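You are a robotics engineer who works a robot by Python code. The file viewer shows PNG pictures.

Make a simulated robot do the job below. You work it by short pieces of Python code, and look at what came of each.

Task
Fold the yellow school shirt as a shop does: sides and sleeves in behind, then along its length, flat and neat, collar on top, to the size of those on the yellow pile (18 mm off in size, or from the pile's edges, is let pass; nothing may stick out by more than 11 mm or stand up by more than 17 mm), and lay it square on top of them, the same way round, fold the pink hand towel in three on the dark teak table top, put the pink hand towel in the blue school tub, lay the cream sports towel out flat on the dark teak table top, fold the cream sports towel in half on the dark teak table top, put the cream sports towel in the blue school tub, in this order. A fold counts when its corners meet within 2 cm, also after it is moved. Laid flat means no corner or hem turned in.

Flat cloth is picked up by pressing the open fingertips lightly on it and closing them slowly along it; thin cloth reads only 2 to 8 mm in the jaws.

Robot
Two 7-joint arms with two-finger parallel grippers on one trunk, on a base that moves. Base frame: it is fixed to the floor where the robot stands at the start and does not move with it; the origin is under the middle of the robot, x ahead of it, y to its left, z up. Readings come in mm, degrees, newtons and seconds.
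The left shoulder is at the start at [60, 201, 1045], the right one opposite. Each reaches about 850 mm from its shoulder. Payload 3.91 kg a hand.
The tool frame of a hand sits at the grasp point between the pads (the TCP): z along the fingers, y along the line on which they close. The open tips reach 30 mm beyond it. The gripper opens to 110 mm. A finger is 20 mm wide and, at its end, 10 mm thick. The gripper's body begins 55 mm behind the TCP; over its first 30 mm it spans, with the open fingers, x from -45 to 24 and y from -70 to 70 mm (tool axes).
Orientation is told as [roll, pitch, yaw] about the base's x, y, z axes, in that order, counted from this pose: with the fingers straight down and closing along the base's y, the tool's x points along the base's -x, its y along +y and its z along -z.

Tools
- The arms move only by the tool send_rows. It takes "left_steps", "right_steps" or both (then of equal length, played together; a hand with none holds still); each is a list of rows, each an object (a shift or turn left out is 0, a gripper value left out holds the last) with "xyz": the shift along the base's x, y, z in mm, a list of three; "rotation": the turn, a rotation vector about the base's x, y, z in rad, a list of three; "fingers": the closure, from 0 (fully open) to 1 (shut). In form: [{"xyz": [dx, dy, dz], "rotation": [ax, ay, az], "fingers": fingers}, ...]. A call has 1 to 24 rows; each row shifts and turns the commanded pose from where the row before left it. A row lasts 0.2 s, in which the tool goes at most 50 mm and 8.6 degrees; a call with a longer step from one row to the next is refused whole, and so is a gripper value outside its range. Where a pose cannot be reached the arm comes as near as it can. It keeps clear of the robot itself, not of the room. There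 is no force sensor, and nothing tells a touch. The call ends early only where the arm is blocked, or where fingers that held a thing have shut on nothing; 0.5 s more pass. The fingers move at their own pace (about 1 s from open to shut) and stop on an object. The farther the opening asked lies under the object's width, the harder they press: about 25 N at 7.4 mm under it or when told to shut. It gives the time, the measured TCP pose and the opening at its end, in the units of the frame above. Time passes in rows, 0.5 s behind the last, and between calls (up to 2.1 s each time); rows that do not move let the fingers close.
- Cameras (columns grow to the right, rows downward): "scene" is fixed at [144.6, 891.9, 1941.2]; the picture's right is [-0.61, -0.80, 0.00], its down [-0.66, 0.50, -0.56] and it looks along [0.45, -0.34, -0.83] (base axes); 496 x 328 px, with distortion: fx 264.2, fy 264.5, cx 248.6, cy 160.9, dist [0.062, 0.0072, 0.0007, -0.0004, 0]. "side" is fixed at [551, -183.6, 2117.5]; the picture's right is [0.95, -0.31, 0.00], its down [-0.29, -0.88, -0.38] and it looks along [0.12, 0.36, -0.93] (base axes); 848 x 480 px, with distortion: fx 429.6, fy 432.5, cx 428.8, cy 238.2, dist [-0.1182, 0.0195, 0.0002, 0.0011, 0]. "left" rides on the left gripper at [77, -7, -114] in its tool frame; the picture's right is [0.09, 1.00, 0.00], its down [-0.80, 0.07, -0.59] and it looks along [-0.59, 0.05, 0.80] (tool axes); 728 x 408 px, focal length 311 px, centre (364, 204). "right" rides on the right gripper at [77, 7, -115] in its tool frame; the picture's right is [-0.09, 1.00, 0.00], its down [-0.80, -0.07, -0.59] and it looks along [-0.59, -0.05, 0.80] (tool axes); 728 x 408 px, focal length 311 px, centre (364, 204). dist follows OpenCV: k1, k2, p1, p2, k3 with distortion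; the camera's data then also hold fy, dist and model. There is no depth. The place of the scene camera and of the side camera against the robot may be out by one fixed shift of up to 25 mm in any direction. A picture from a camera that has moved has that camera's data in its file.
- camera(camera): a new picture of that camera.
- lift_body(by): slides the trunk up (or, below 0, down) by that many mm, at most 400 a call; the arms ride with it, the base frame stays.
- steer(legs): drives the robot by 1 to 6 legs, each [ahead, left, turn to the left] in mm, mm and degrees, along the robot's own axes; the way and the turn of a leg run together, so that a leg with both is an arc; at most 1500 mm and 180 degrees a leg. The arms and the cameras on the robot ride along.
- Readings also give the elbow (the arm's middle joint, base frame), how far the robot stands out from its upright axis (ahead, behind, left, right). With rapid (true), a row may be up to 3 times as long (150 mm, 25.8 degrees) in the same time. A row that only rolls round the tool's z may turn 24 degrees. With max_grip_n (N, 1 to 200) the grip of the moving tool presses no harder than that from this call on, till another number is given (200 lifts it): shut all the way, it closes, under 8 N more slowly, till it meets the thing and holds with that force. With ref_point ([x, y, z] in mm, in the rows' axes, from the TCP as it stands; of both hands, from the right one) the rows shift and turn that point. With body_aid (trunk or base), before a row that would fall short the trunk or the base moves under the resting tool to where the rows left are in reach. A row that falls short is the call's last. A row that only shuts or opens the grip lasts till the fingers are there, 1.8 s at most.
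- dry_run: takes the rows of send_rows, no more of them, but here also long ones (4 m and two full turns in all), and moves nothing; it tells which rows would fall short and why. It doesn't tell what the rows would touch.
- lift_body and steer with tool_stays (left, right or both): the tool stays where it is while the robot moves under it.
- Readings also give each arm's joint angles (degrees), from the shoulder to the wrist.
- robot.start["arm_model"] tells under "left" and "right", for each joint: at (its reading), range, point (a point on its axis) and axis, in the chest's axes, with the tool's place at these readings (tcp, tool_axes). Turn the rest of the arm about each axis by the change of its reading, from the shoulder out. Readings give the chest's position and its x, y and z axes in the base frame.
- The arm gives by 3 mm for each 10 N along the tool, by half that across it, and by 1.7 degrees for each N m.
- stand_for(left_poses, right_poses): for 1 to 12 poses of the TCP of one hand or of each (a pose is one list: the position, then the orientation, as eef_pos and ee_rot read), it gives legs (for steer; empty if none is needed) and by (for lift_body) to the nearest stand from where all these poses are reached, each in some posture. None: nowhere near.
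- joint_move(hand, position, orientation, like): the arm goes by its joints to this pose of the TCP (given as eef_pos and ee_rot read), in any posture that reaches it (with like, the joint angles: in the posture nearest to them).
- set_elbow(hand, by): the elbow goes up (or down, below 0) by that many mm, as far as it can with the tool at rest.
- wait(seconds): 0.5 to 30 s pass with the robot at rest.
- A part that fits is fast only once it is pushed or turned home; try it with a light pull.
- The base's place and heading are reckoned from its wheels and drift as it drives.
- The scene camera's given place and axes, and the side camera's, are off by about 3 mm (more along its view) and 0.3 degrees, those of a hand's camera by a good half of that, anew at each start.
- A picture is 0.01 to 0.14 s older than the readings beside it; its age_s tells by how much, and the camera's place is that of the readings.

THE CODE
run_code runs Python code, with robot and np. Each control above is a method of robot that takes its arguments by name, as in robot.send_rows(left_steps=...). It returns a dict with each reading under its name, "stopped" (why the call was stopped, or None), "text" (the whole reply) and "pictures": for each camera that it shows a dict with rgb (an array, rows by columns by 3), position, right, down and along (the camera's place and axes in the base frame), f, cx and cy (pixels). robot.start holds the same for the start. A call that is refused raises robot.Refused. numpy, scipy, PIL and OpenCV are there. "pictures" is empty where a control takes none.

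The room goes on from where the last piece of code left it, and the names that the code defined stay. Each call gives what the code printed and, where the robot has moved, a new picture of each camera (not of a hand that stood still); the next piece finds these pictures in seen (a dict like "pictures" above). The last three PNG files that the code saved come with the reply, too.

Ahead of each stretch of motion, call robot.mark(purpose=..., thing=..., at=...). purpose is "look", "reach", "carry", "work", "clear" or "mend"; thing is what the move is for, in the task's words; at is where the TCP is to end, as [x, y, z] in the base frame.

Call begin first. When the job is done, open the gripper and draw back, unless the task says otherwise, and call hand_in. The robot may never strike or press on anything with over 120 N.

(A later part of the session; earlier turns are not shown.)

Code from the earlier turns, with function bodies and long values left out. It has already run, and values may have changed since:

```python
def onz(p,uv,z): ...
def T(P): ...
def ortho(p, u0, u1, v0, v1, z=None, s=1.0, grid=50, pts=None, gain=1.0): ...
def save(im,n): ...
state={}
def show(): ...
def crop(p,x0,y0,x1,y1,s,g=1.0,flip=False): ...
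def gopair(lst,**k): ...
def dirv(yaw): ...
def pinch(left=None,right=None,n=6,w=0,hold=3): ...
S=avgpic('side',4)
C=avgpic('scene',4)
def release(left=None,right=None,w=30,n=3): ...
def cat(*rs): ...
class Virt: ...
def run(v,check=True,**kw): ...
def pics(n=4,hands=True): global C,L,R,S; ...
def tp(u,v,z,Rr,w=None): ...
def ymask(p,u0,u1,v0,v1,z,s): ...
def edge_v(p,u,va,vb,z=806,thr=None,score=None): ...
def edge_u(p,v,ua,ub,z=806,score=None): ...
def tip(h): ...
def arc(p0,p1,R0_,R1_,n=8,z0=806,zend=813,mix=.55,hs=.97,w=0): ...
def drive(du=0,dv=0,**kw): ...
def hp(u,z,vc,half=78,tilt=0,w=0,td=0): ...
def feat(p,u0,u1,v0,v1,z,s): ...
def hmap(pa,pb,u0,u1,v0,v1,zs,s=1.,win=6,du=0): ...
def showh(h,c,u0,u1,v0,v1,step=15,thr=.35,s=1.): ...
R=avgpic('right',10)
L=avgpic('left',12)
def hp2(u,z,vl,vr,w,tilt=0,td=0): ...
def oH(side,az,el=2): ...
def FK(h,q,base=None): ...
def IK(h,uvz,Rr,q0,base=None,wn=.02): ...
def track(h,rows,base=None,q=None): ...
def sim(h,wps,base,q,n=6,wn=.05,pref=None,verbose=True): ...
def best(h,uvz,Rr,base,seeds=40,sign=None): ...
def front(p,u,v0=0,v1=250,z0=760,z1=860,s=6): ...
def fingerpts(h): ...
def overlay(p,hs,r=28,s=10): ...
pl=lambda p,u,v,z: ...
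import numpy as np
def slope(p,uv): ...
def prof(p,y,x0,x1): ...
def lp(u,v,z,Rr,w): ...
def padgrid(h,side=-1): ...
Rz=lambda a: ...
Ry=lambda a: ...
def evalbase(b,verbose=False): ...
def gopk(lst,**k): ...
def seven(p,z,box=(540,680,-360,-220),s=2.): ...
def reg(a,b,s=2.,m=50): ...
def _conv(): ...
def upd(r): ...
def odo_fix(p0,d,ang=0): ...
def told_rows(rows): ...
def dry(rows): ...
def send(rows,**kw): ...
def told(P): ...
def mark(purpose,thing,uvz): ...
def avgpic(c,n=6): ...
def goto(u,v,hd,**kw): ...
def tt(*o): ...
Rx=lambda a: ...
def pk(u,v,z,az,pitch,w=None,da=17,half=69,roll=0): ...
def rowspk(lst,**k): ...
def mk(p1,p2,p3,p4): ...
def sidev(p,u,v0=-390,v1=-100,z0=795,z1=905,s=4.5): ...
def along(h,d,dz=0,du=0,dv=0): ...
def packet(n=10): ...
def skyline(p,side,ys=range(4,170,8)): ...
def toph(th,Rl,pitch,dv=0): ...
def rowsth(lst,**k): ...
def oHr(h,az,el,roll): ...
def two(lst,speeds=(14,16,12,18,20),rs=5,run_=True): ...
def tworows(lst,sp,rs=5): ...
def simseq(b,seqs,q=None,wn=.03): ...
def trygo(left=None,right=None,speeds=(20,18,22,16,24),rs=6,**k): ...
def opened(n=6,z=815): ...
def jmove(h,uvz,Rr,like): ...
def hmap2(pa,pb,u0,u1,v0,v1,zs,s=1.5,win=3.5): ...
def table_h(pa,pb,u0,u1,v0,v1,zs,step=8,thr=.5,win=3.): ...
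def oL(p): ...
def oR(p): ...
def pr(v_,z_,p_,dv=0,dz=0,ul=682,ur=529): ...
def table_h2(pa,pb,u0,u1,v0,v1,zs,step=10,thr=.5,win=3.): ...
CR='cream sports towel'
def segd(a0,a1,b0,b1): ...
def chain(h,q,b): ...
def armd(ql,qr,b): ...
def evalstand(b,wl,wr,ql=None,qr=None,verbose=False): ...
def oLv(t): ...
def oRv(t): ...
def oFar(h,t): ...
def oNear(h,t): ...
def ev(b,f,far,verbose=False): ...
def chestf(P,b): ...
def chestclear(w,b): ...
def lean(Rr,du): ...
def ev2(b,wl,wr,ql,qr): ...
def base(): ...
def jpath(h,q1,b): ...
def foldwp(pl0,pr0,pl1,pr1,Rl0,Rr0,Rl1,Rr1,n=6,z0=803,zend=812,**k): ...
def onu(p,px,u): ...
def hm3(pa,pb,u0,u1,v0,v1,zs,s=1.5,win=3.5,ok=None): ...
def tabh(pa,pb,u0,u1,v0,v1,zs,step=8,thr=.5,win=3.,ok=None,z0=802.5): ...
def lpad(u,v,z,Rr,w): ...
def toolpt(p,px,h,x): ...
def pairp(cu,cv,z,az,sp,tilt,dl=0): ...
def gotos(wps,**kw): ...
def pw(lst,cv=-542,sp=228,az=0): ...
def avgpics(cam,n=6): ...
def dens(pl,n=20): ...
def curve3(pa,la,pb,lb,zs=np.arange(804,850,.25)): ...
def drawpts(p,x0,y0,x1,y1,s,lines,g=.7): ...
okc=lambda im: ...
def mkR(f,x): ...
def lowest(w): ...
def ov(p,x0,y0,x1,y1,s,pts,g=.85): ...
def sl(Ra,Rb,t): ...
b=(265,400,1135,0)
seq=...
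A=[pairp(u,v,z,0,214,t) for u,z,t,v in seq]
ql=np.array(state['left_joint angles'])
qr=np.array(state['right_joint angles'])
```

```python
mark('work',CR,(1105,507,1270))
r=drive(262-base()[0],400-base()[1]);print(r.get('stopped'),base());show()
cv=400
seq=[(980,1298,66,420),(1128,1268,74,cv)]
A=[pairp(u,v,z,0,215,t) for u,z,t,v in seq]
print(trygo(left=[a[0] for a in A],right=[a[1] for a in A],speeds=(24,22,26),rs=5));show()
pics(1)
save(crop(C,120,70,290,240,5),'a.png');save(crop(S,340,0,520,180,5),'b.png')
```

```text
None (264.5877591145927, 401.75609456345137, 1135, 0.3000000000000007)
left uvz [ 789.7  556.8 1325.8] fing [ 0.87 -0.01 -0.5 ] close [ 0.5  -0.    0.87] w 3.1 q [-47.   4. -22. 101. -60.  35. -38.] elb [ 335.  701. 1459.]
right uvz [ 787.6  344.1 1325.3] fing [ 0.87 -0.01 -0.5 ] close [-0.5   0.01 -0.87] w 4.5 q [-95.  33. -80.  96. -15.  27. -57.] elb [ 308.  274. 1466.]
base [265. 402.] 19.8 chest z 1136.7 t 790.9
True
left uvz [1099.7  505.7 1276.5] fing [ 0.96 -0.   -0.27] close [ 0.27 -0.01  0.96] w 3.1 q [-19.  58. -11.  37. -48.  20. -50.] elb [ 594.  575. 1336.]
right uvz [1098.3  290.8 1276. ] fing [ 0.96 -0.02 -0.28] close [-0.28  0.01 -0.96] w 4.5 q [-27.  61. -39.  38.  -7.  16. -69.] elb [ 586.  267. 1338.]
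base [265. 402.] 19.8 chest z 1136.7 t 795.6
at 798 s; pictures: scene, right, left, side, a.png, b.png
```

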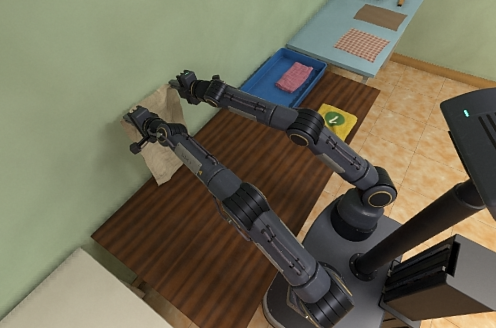

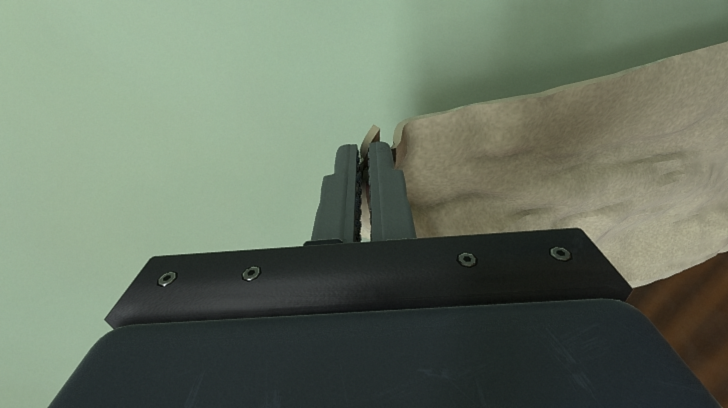

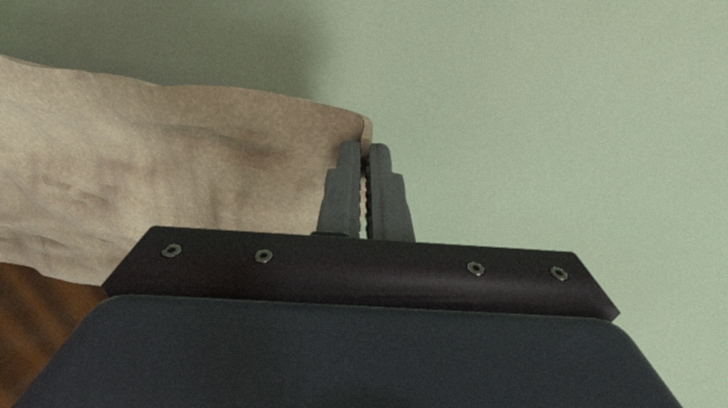

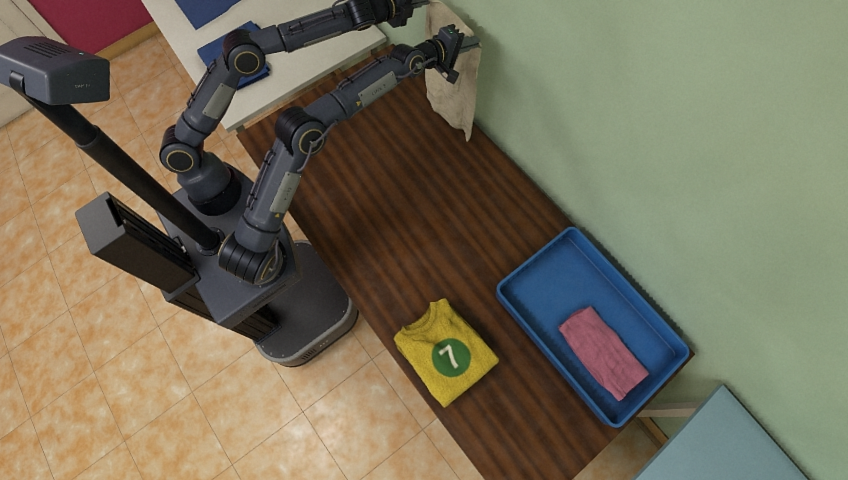

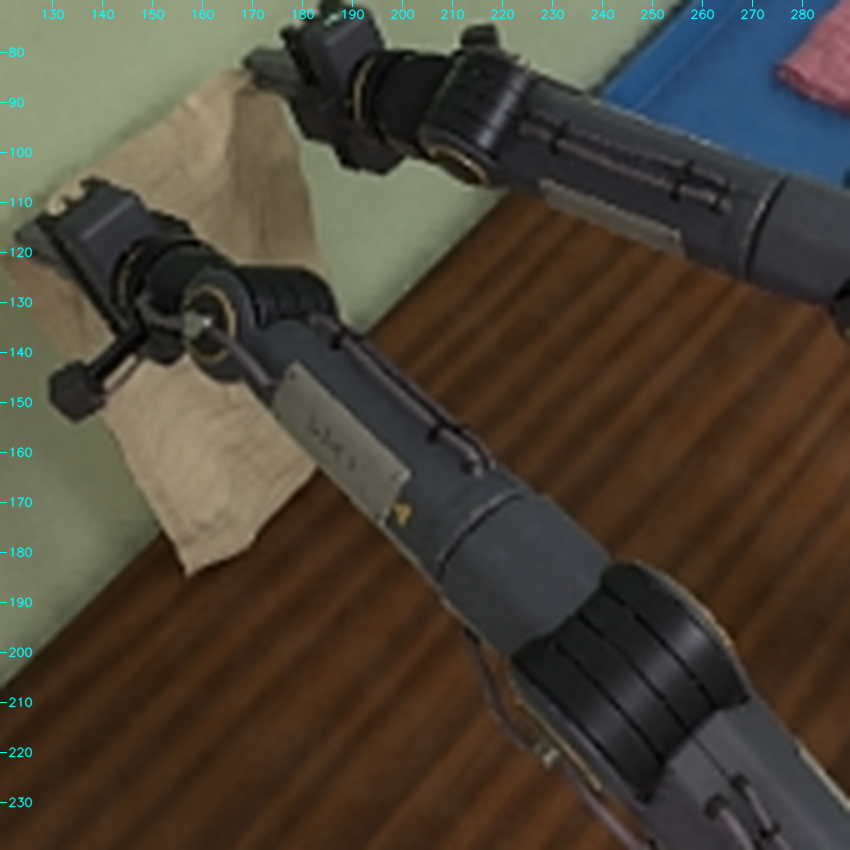

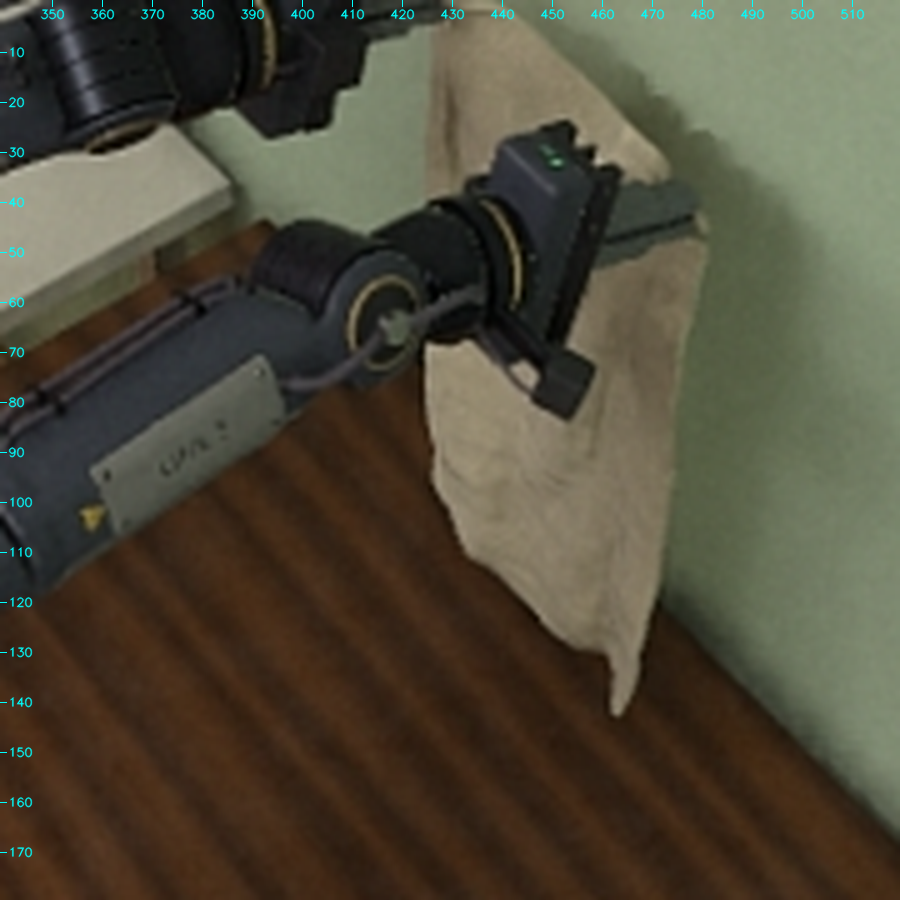

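```python
mark('work',CR,(615,507,840))
seq=[(1118,1244,73),(1070,1222,69),(1000,1170,60),(930,1100,49)]
A=[pairp(u,cv,z,0,215,t) for u,z,t in seq]
print(trygo(left=[a[0] for a in A],right=[a[1] for a in A],speeds=(22,20,24),rs=5));show()
pics(1)
save(crop(C,120,100,270,230,6),'a.png');save(crop(S,360,30,500,170,6),'b.png')
```

```text
True
left uvz [ 907.5  504.9 1119.9] fing [ 0.76 -0.01 -0.65] close [ 0.65 -0.    0.76] w 3.1 q [-37.  40. -30.  92. -52.  13. -31.] elb [ 494.  566. 1425.]
right uvz [ 906.7  291.9 1119.9] fing [ 0.76 -0.01 -0.65] close [-0.65  0.01 -0.76] w 4.4 q [-48.  45. -46.  92.  -6.   9. -69.] elb [ 485.  282. 1422.]
base [265. 402.] 19.8 chest z 1136.8 t 802.5
at 803 s; pictures: scene, right, left, side, a.png, b.png
```

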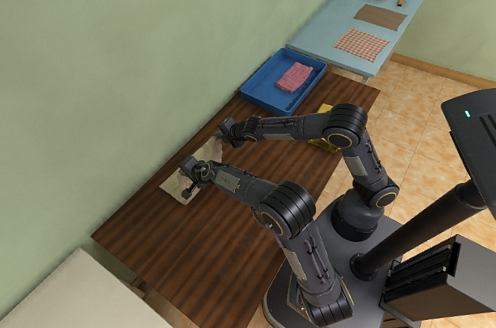

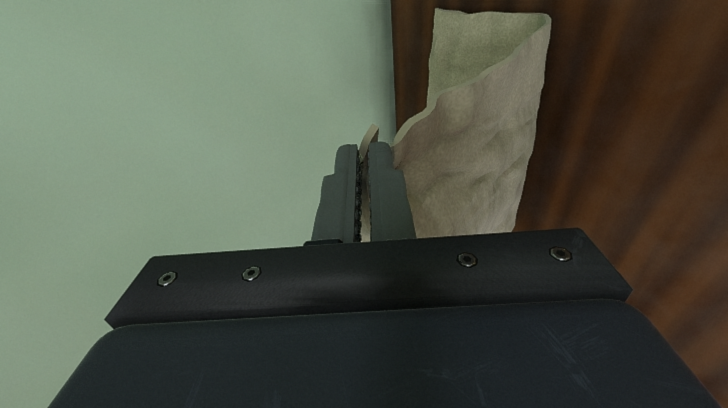

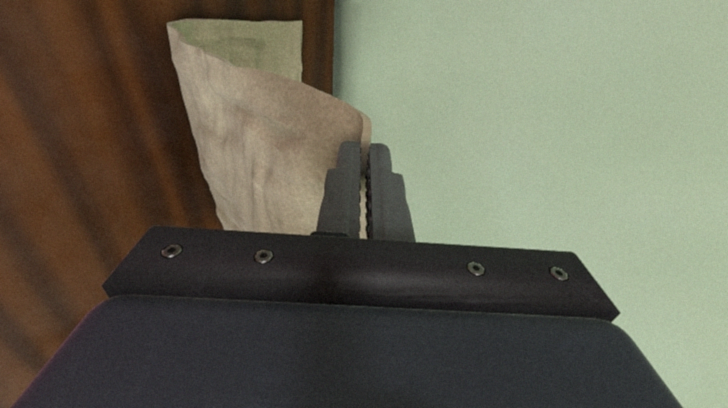

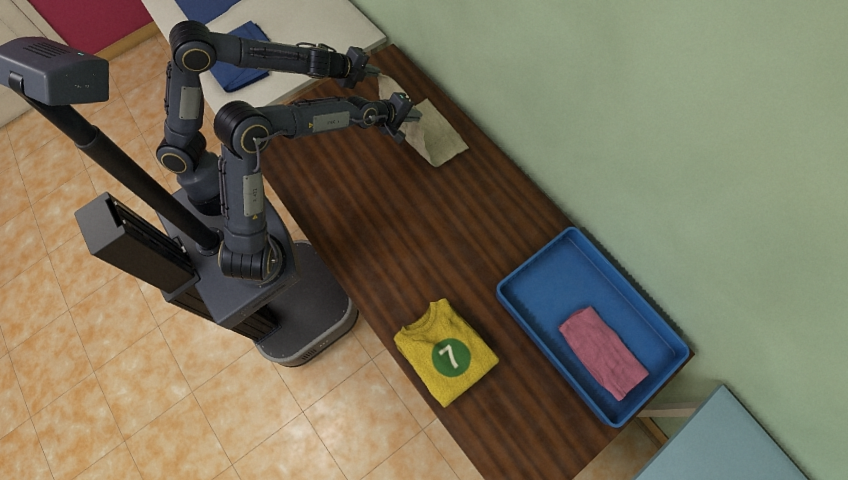

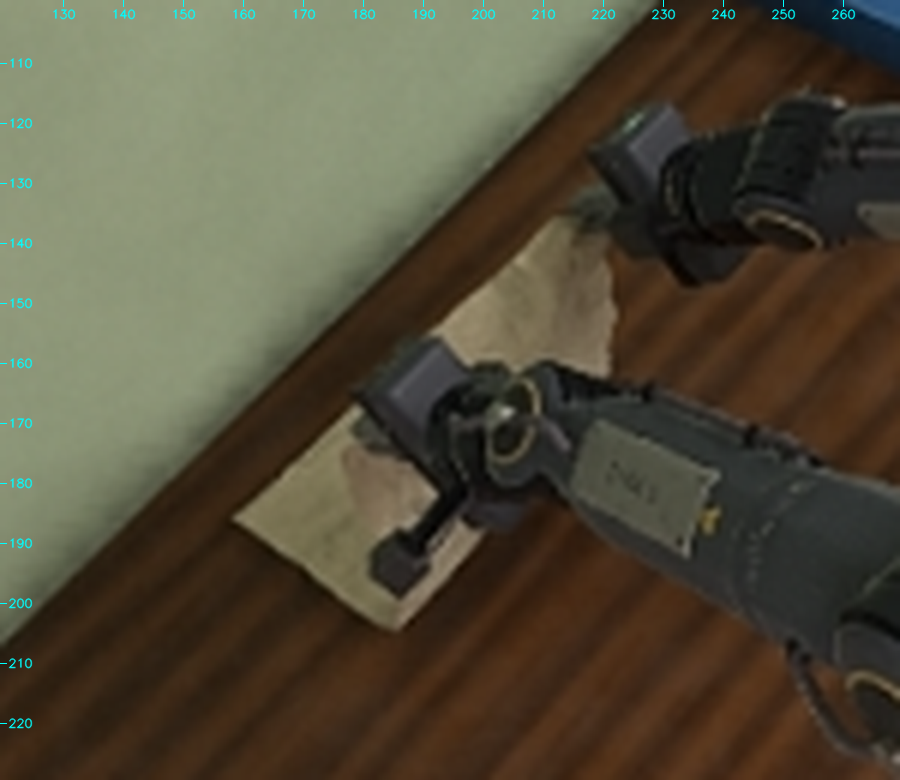

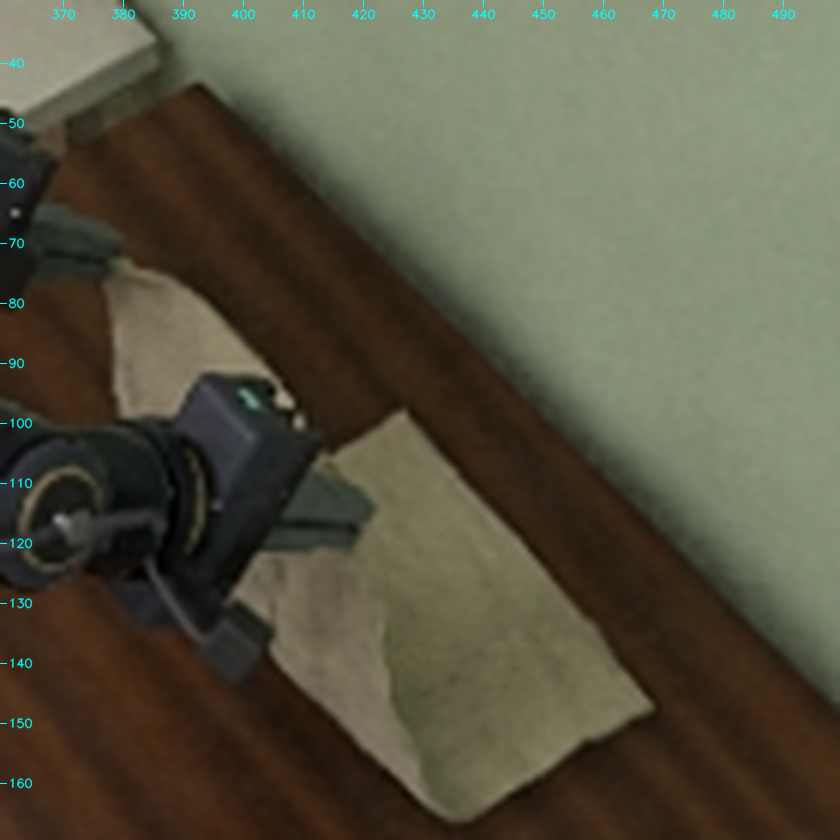

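```python
print(np.round(T(onz(S,(426.7,97.8),805))),np.round(T(onz(S,(468.5,147.5),805))),np.round(T(onz(L,(302,21),805))),np.round(T(onz(R,(435,8),805))))
seq=[(840,1010,42),(755,922,37),(692,856,34),(662,828,33),(648,819,33)]
A=[pairp(u,cv,z,0,215,t) for u,z,t in seq]
print(ev2(base(),[a[0] for a in A],[a[1] for a in A],np.array(state['left_joint angles']),np.array(state['right_joint angles'])))
print(trygo(left=[a[0] for a in A],right=[a[1] for a in A],speeds=(22,20,24),rs=5));show()
pics(2)
save(ortho(S,560,1200,180,640,z=805,s=1.6,gain=1.2),'a.png');save(crop(L,280,40,640,240,4,.9),'b.png');save(crop(R,90,40,450,240,4,.9),'c.png')
```

```text
[1137.  528.  805.] [1118.  258.  805.] [1139.  521.  805.] [1122.  254.  805.]
[(0.0, 205, 109, 225), (0.0, 93, 123, 150), (0.0, 27, 131, 94), (0.0, 11, 133, 66), (0.0, 13, 135, 52)]
True
left uvz [631.5 505.  845.5] fing [ 0.55 -0.   -0.83] close [ 0.83 -0.    0.55] w 3.1 q [-30.  66. -15. 136.  23. -47. -89.] elb [ 588.  502. 1321.]
right uvz [630.6 291.8 845.5] fing [ 0.55 -0.01 -0.84] close [-0.84  0.01 -0.55] w 4.4 q [-51.  74. -33. 136.   8. -40. -58.] elb [ 529.  403. 1310.]
base [265. 402.] 19.8 chest z 1136.8 t 808.3
at 808 s; pictures: scene, right, left, side, a.png, b.png, c.png
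```

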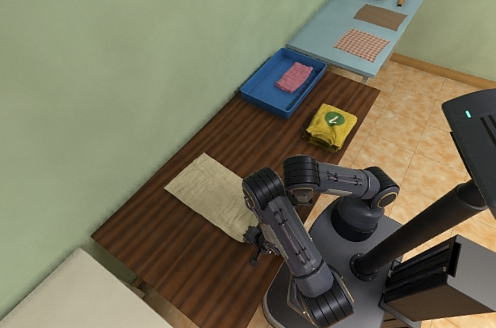

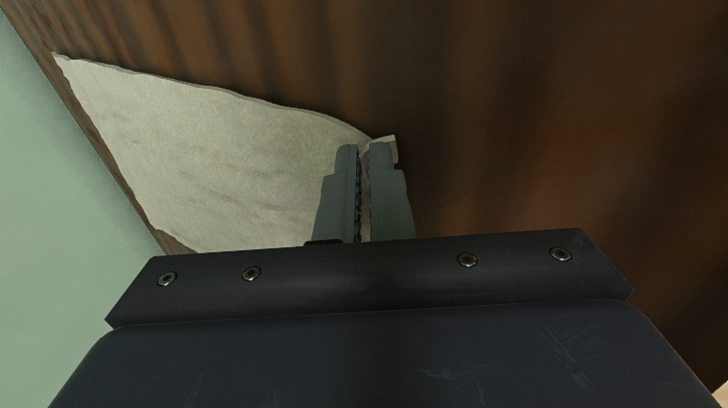

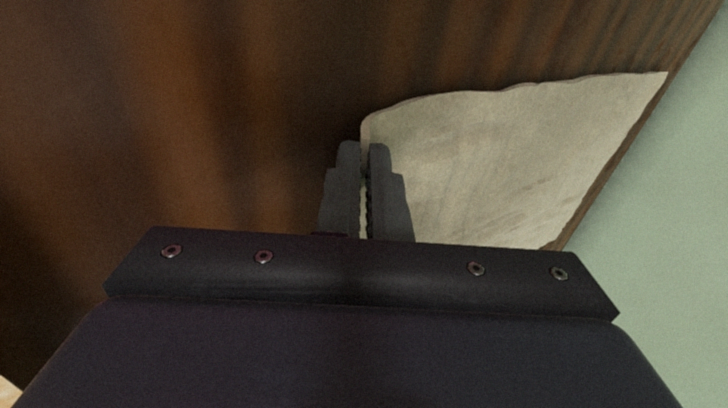

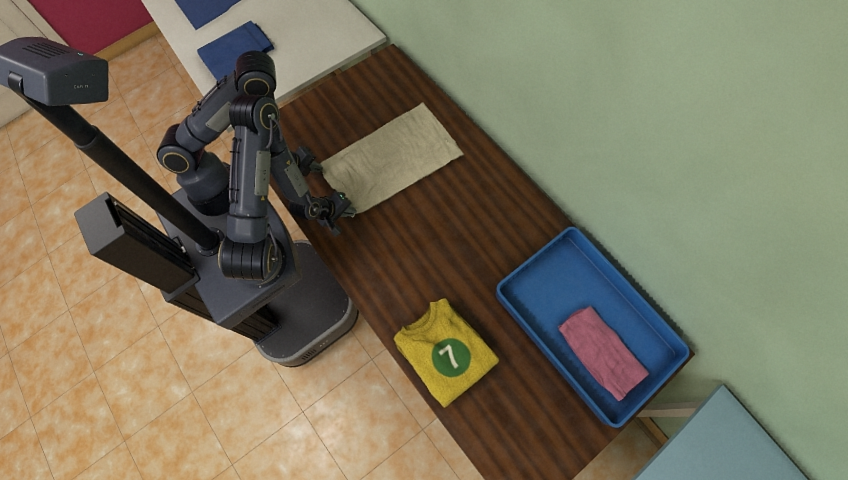

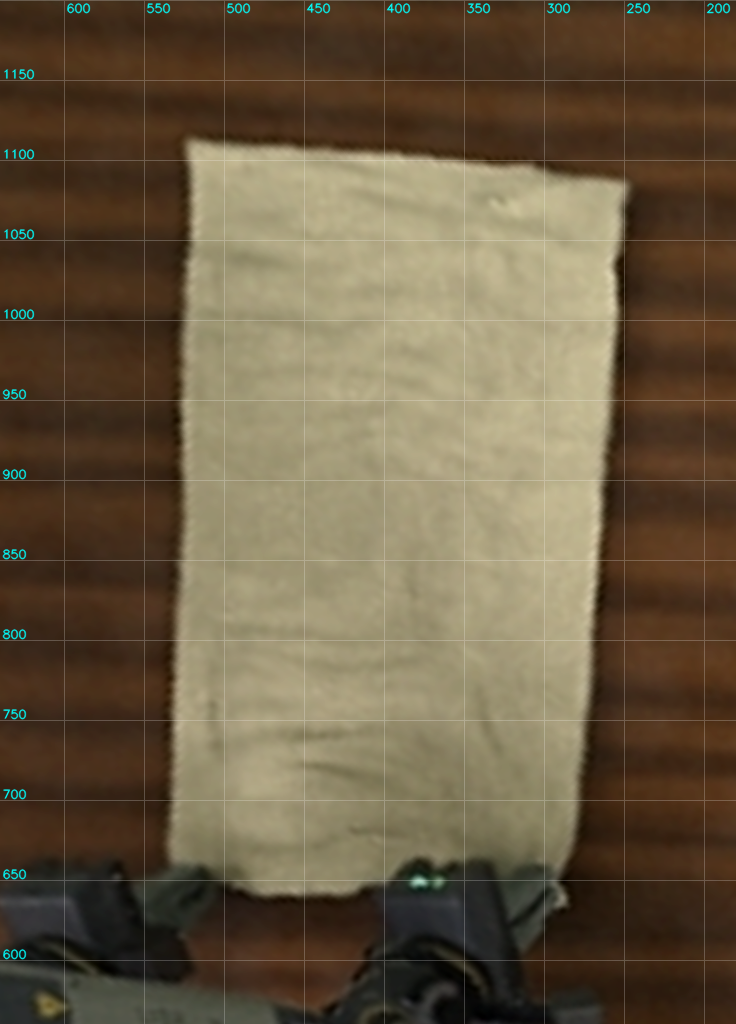

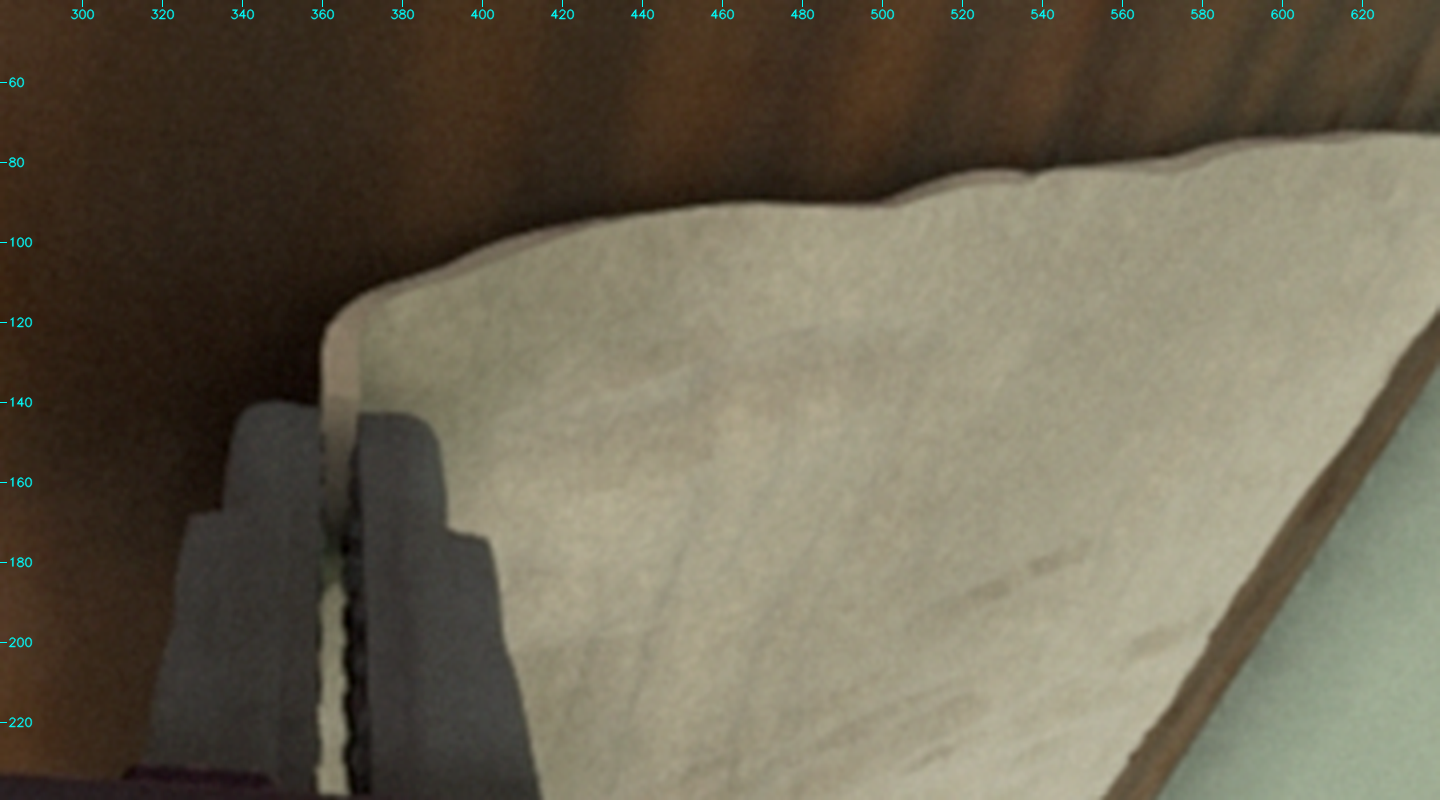

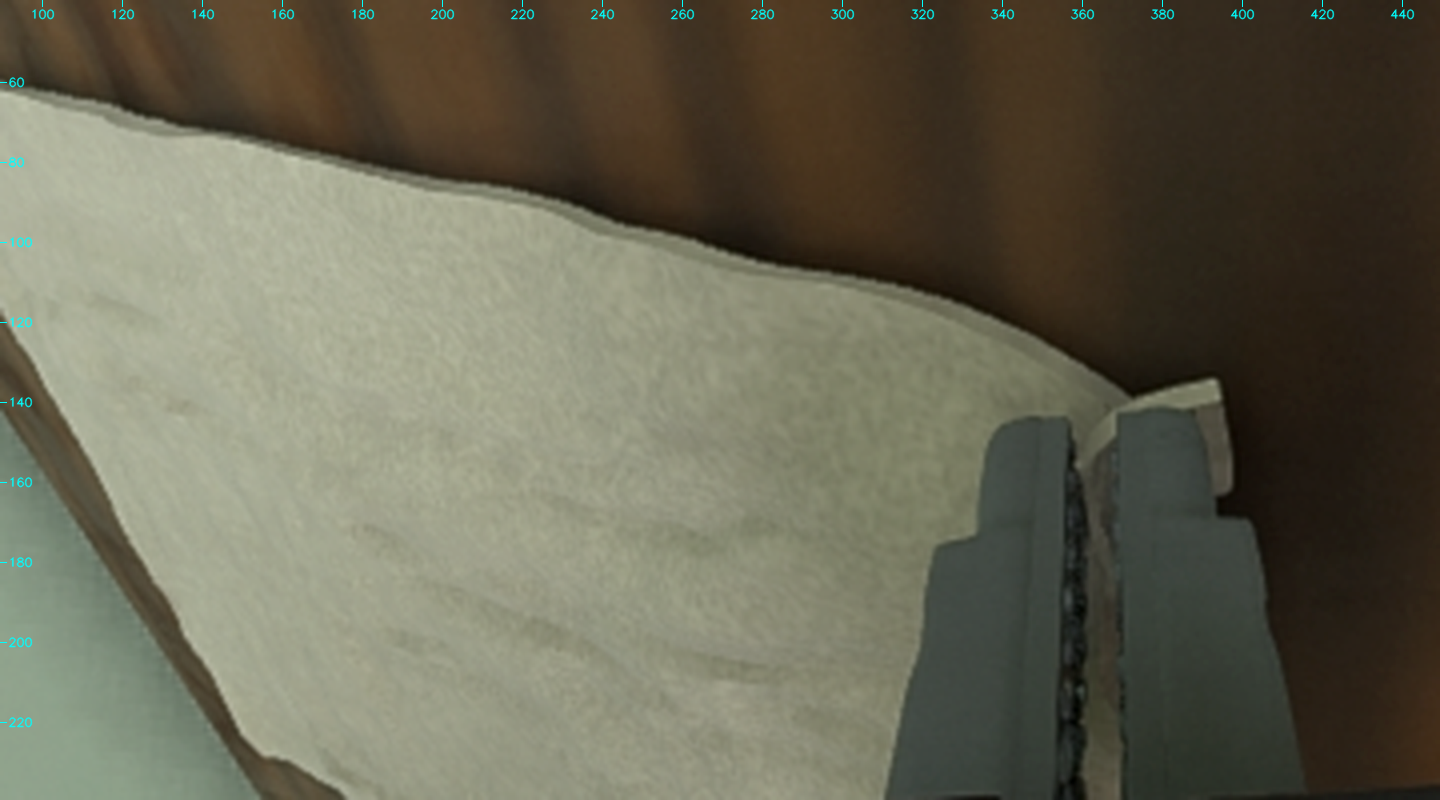

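```python
mark('clear',CR,(680,560,930))
send(release(left=(-2,0,4),right=(-2,-3,4),w=30,n=3))
l1,r1=pairp(636,400,845,0,225,30);l2,r2=pairp(680,402,900,0,290,15)
w30=lambda w,o=30:(w[0],w[1],o)
ql=np.array(state['left_joint angles']);qr=np.array(state['right_joint angles'])
print(ev2(base(),[l1,l2],[r1,r2],ql,qr))
print(trygo(left=[w30(l1),w30(l2)],right=[w30(r1),w30(r2)],speeds=(20,22,18),rs=5));show()
pics(3)
save(ortho(S,560,1200,180,640,z=805,s=1.6,gain=1.2),'a.png');save(ortho(L,590,800,400,600,z=805,s=4,gain=1.1,grid=20),'b.png');save(ortho(R,590,800,220,420,z=805,s=4,gain=1.1,grid=20),'c.png')
```

```text
[(0.0, 148, 138, 48), (0.0, 289, 124, 124)]
True
left uvz [672.6 544.  929.7] fing [ 0.26 -0.   -0.97] close [ 0.97 -0.    0.26] w 30.2 q [ -41.   44.  -38.  125.   26.    7. -104.] elb [ 500.  537. 1417.]
right uvz [671.3 256.1 930.2] fing [ 0.26 -0.01 -0.97] close [-0.97  0.01 -0.26] w 30.4 q [-39.  43. -34. 126. -10.   7. -67.] elb [ 502.  249. 1419.]
base [265. 402.] 19.8 chest z 1136.8 t 811.4
at 811 s; pictures: scene, right, left, side, a.png, b.png, c.png
```

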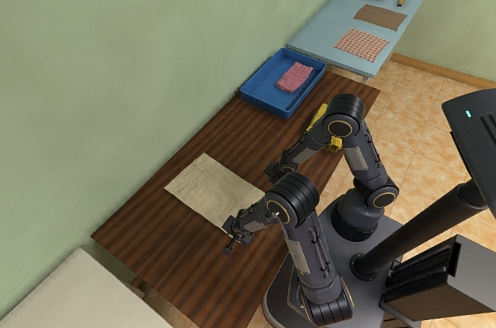

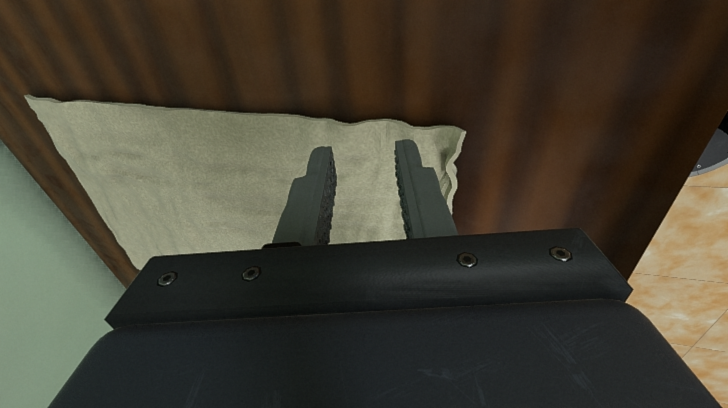

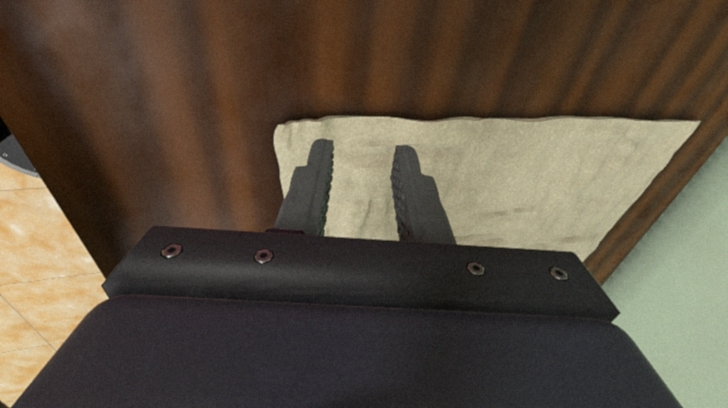

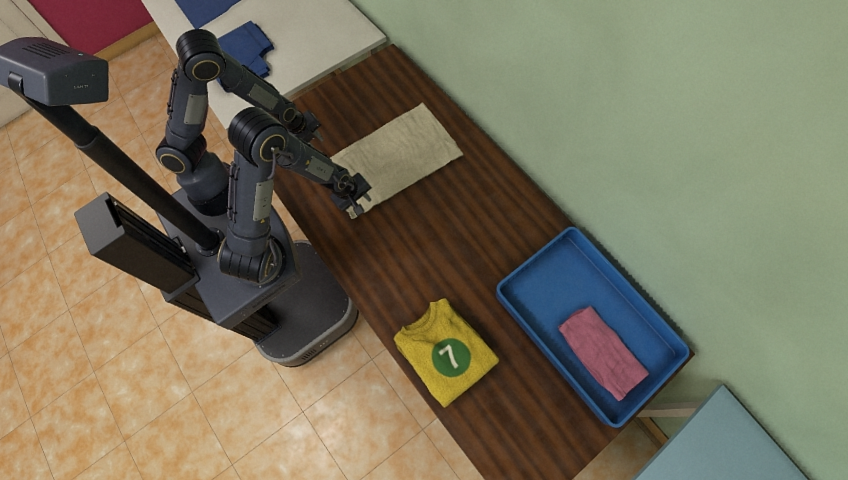

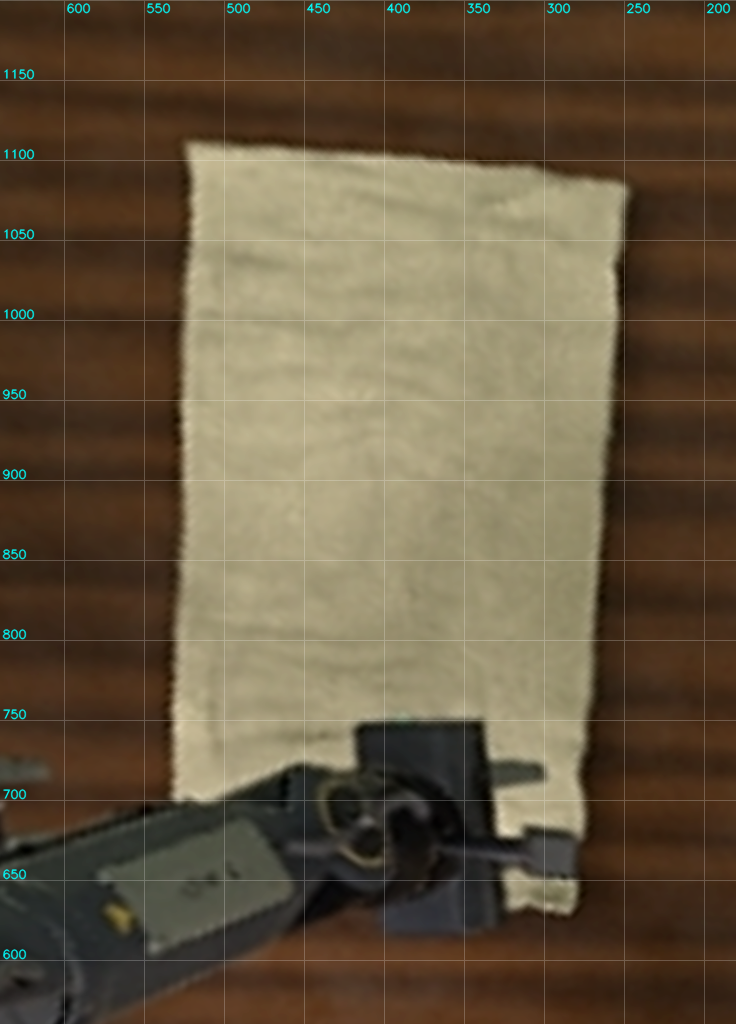

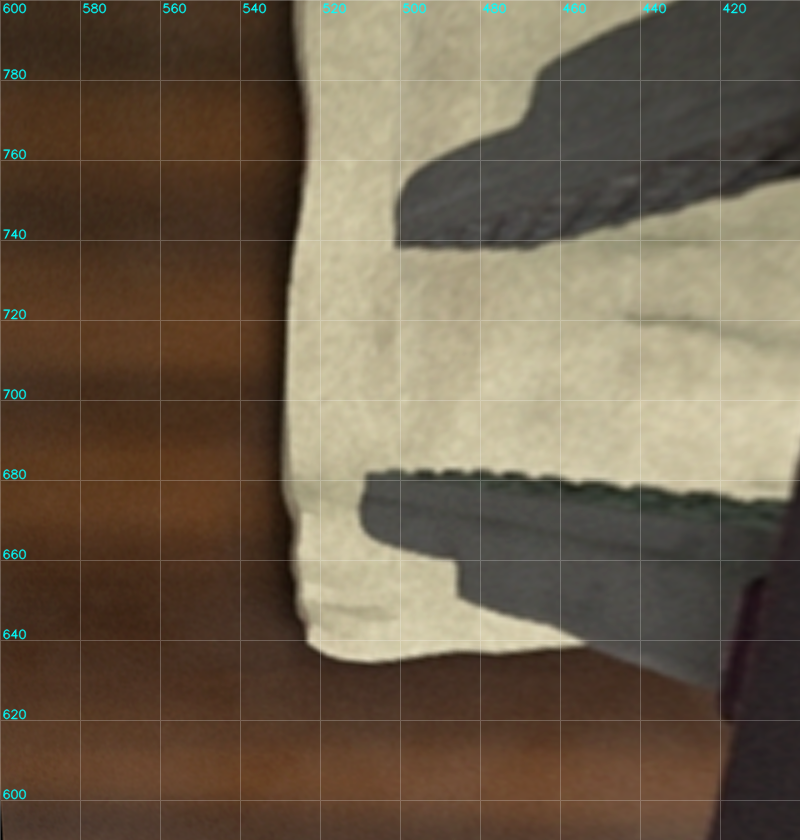

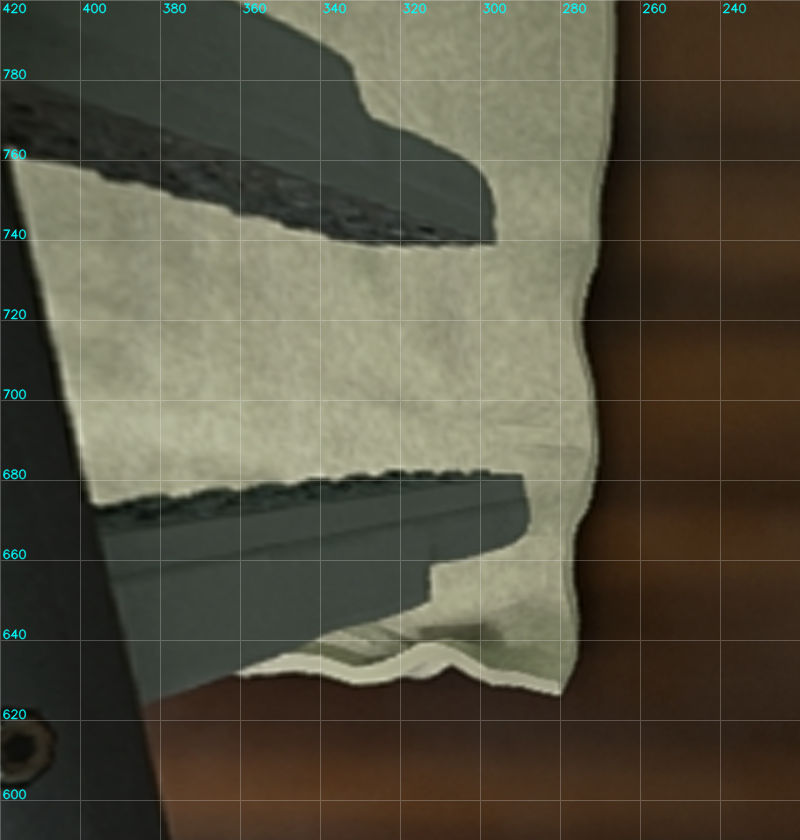

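```python
L1=L;R1=R
save(crop(L,260,105,350,215,9,.9),'a.png');save(crop(R,400,110,490,230,9,.8),'b.png')
print(np.round(T(onz(L,(274,127),806))),np.round(T(onz(R,(466,130),812))))
```

```text
[636. 521. 806.] [627. 276. 812.]
at 811 s; pictures: a.png, b.png
```

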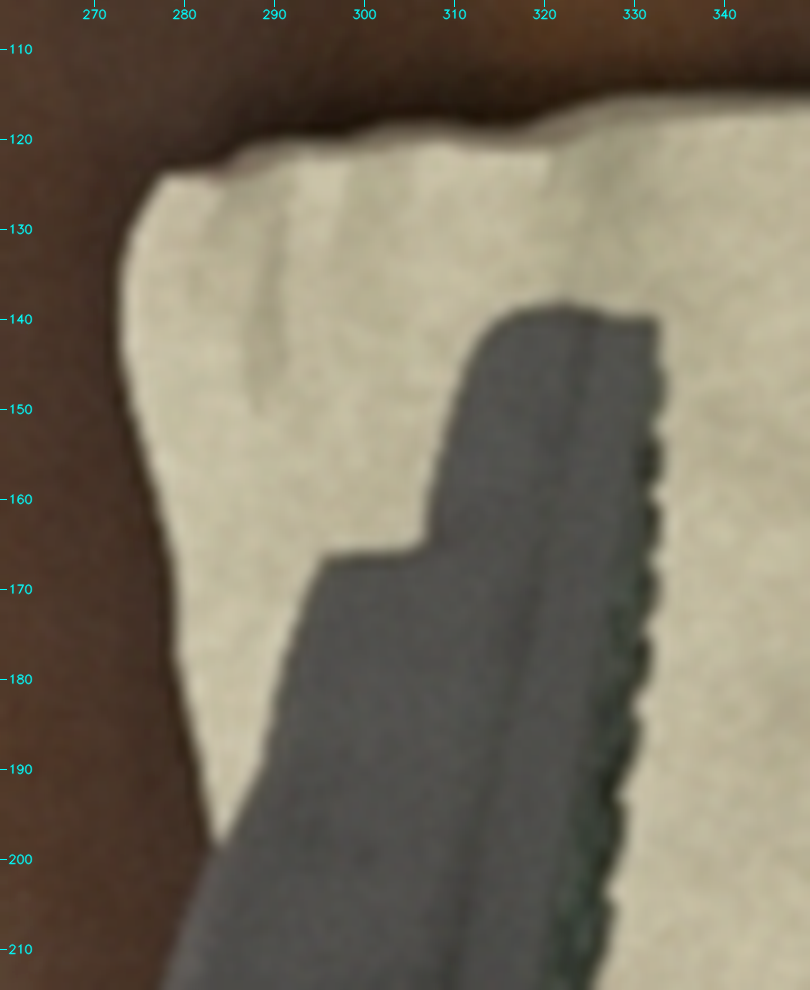

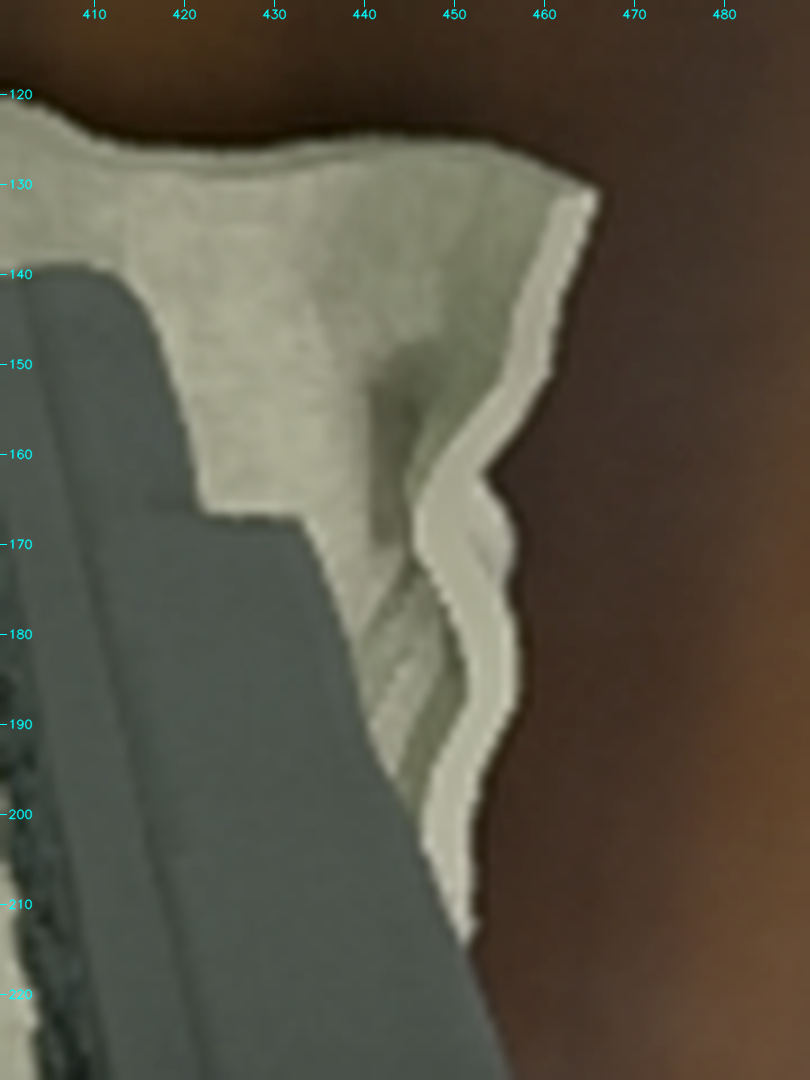

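```python
mark('work',CR,(668,308,865))
Rl=oH('left',0,90);Rr=oH('right',0,90)
print(trygo(left=[tp(662,505,845,Rl,0)],right=[tp(672,308,845,Rr,0)],speeds=(20,22,18),rs=5));show()
pics(3)
save(crop(L,290,70,420,240,6,.9),'a.png');save(crop(R,370,70,480,240,6,.8),'b.png');save(crop(C,215,160,300,250,10),'c.png')
```

```text
True
left uvz [662.  502.8 875.7] fing [ 0.01 -0.01 -1.  ] close [ 1.   -0.01  0.01] w 0.0 q [ -41.   58.  -36.  114.   30.   22. -100.] elb [ 539.  486. 1369.]
right uvz [670.5 306.9 875.5] fing [-0.   -0.01 -1.  ] close [-1.    0.01  0.  ] w 0.0 q [-31.  55. -22. 111.  -6.  23. -66.] elb [ 558.  266. 1370.]
base [265. 402.] 19.8 chest z 1136.8 t 813.1
at 813 s; pictures: scene, right, left, side, a.png, b.png, c.png
```

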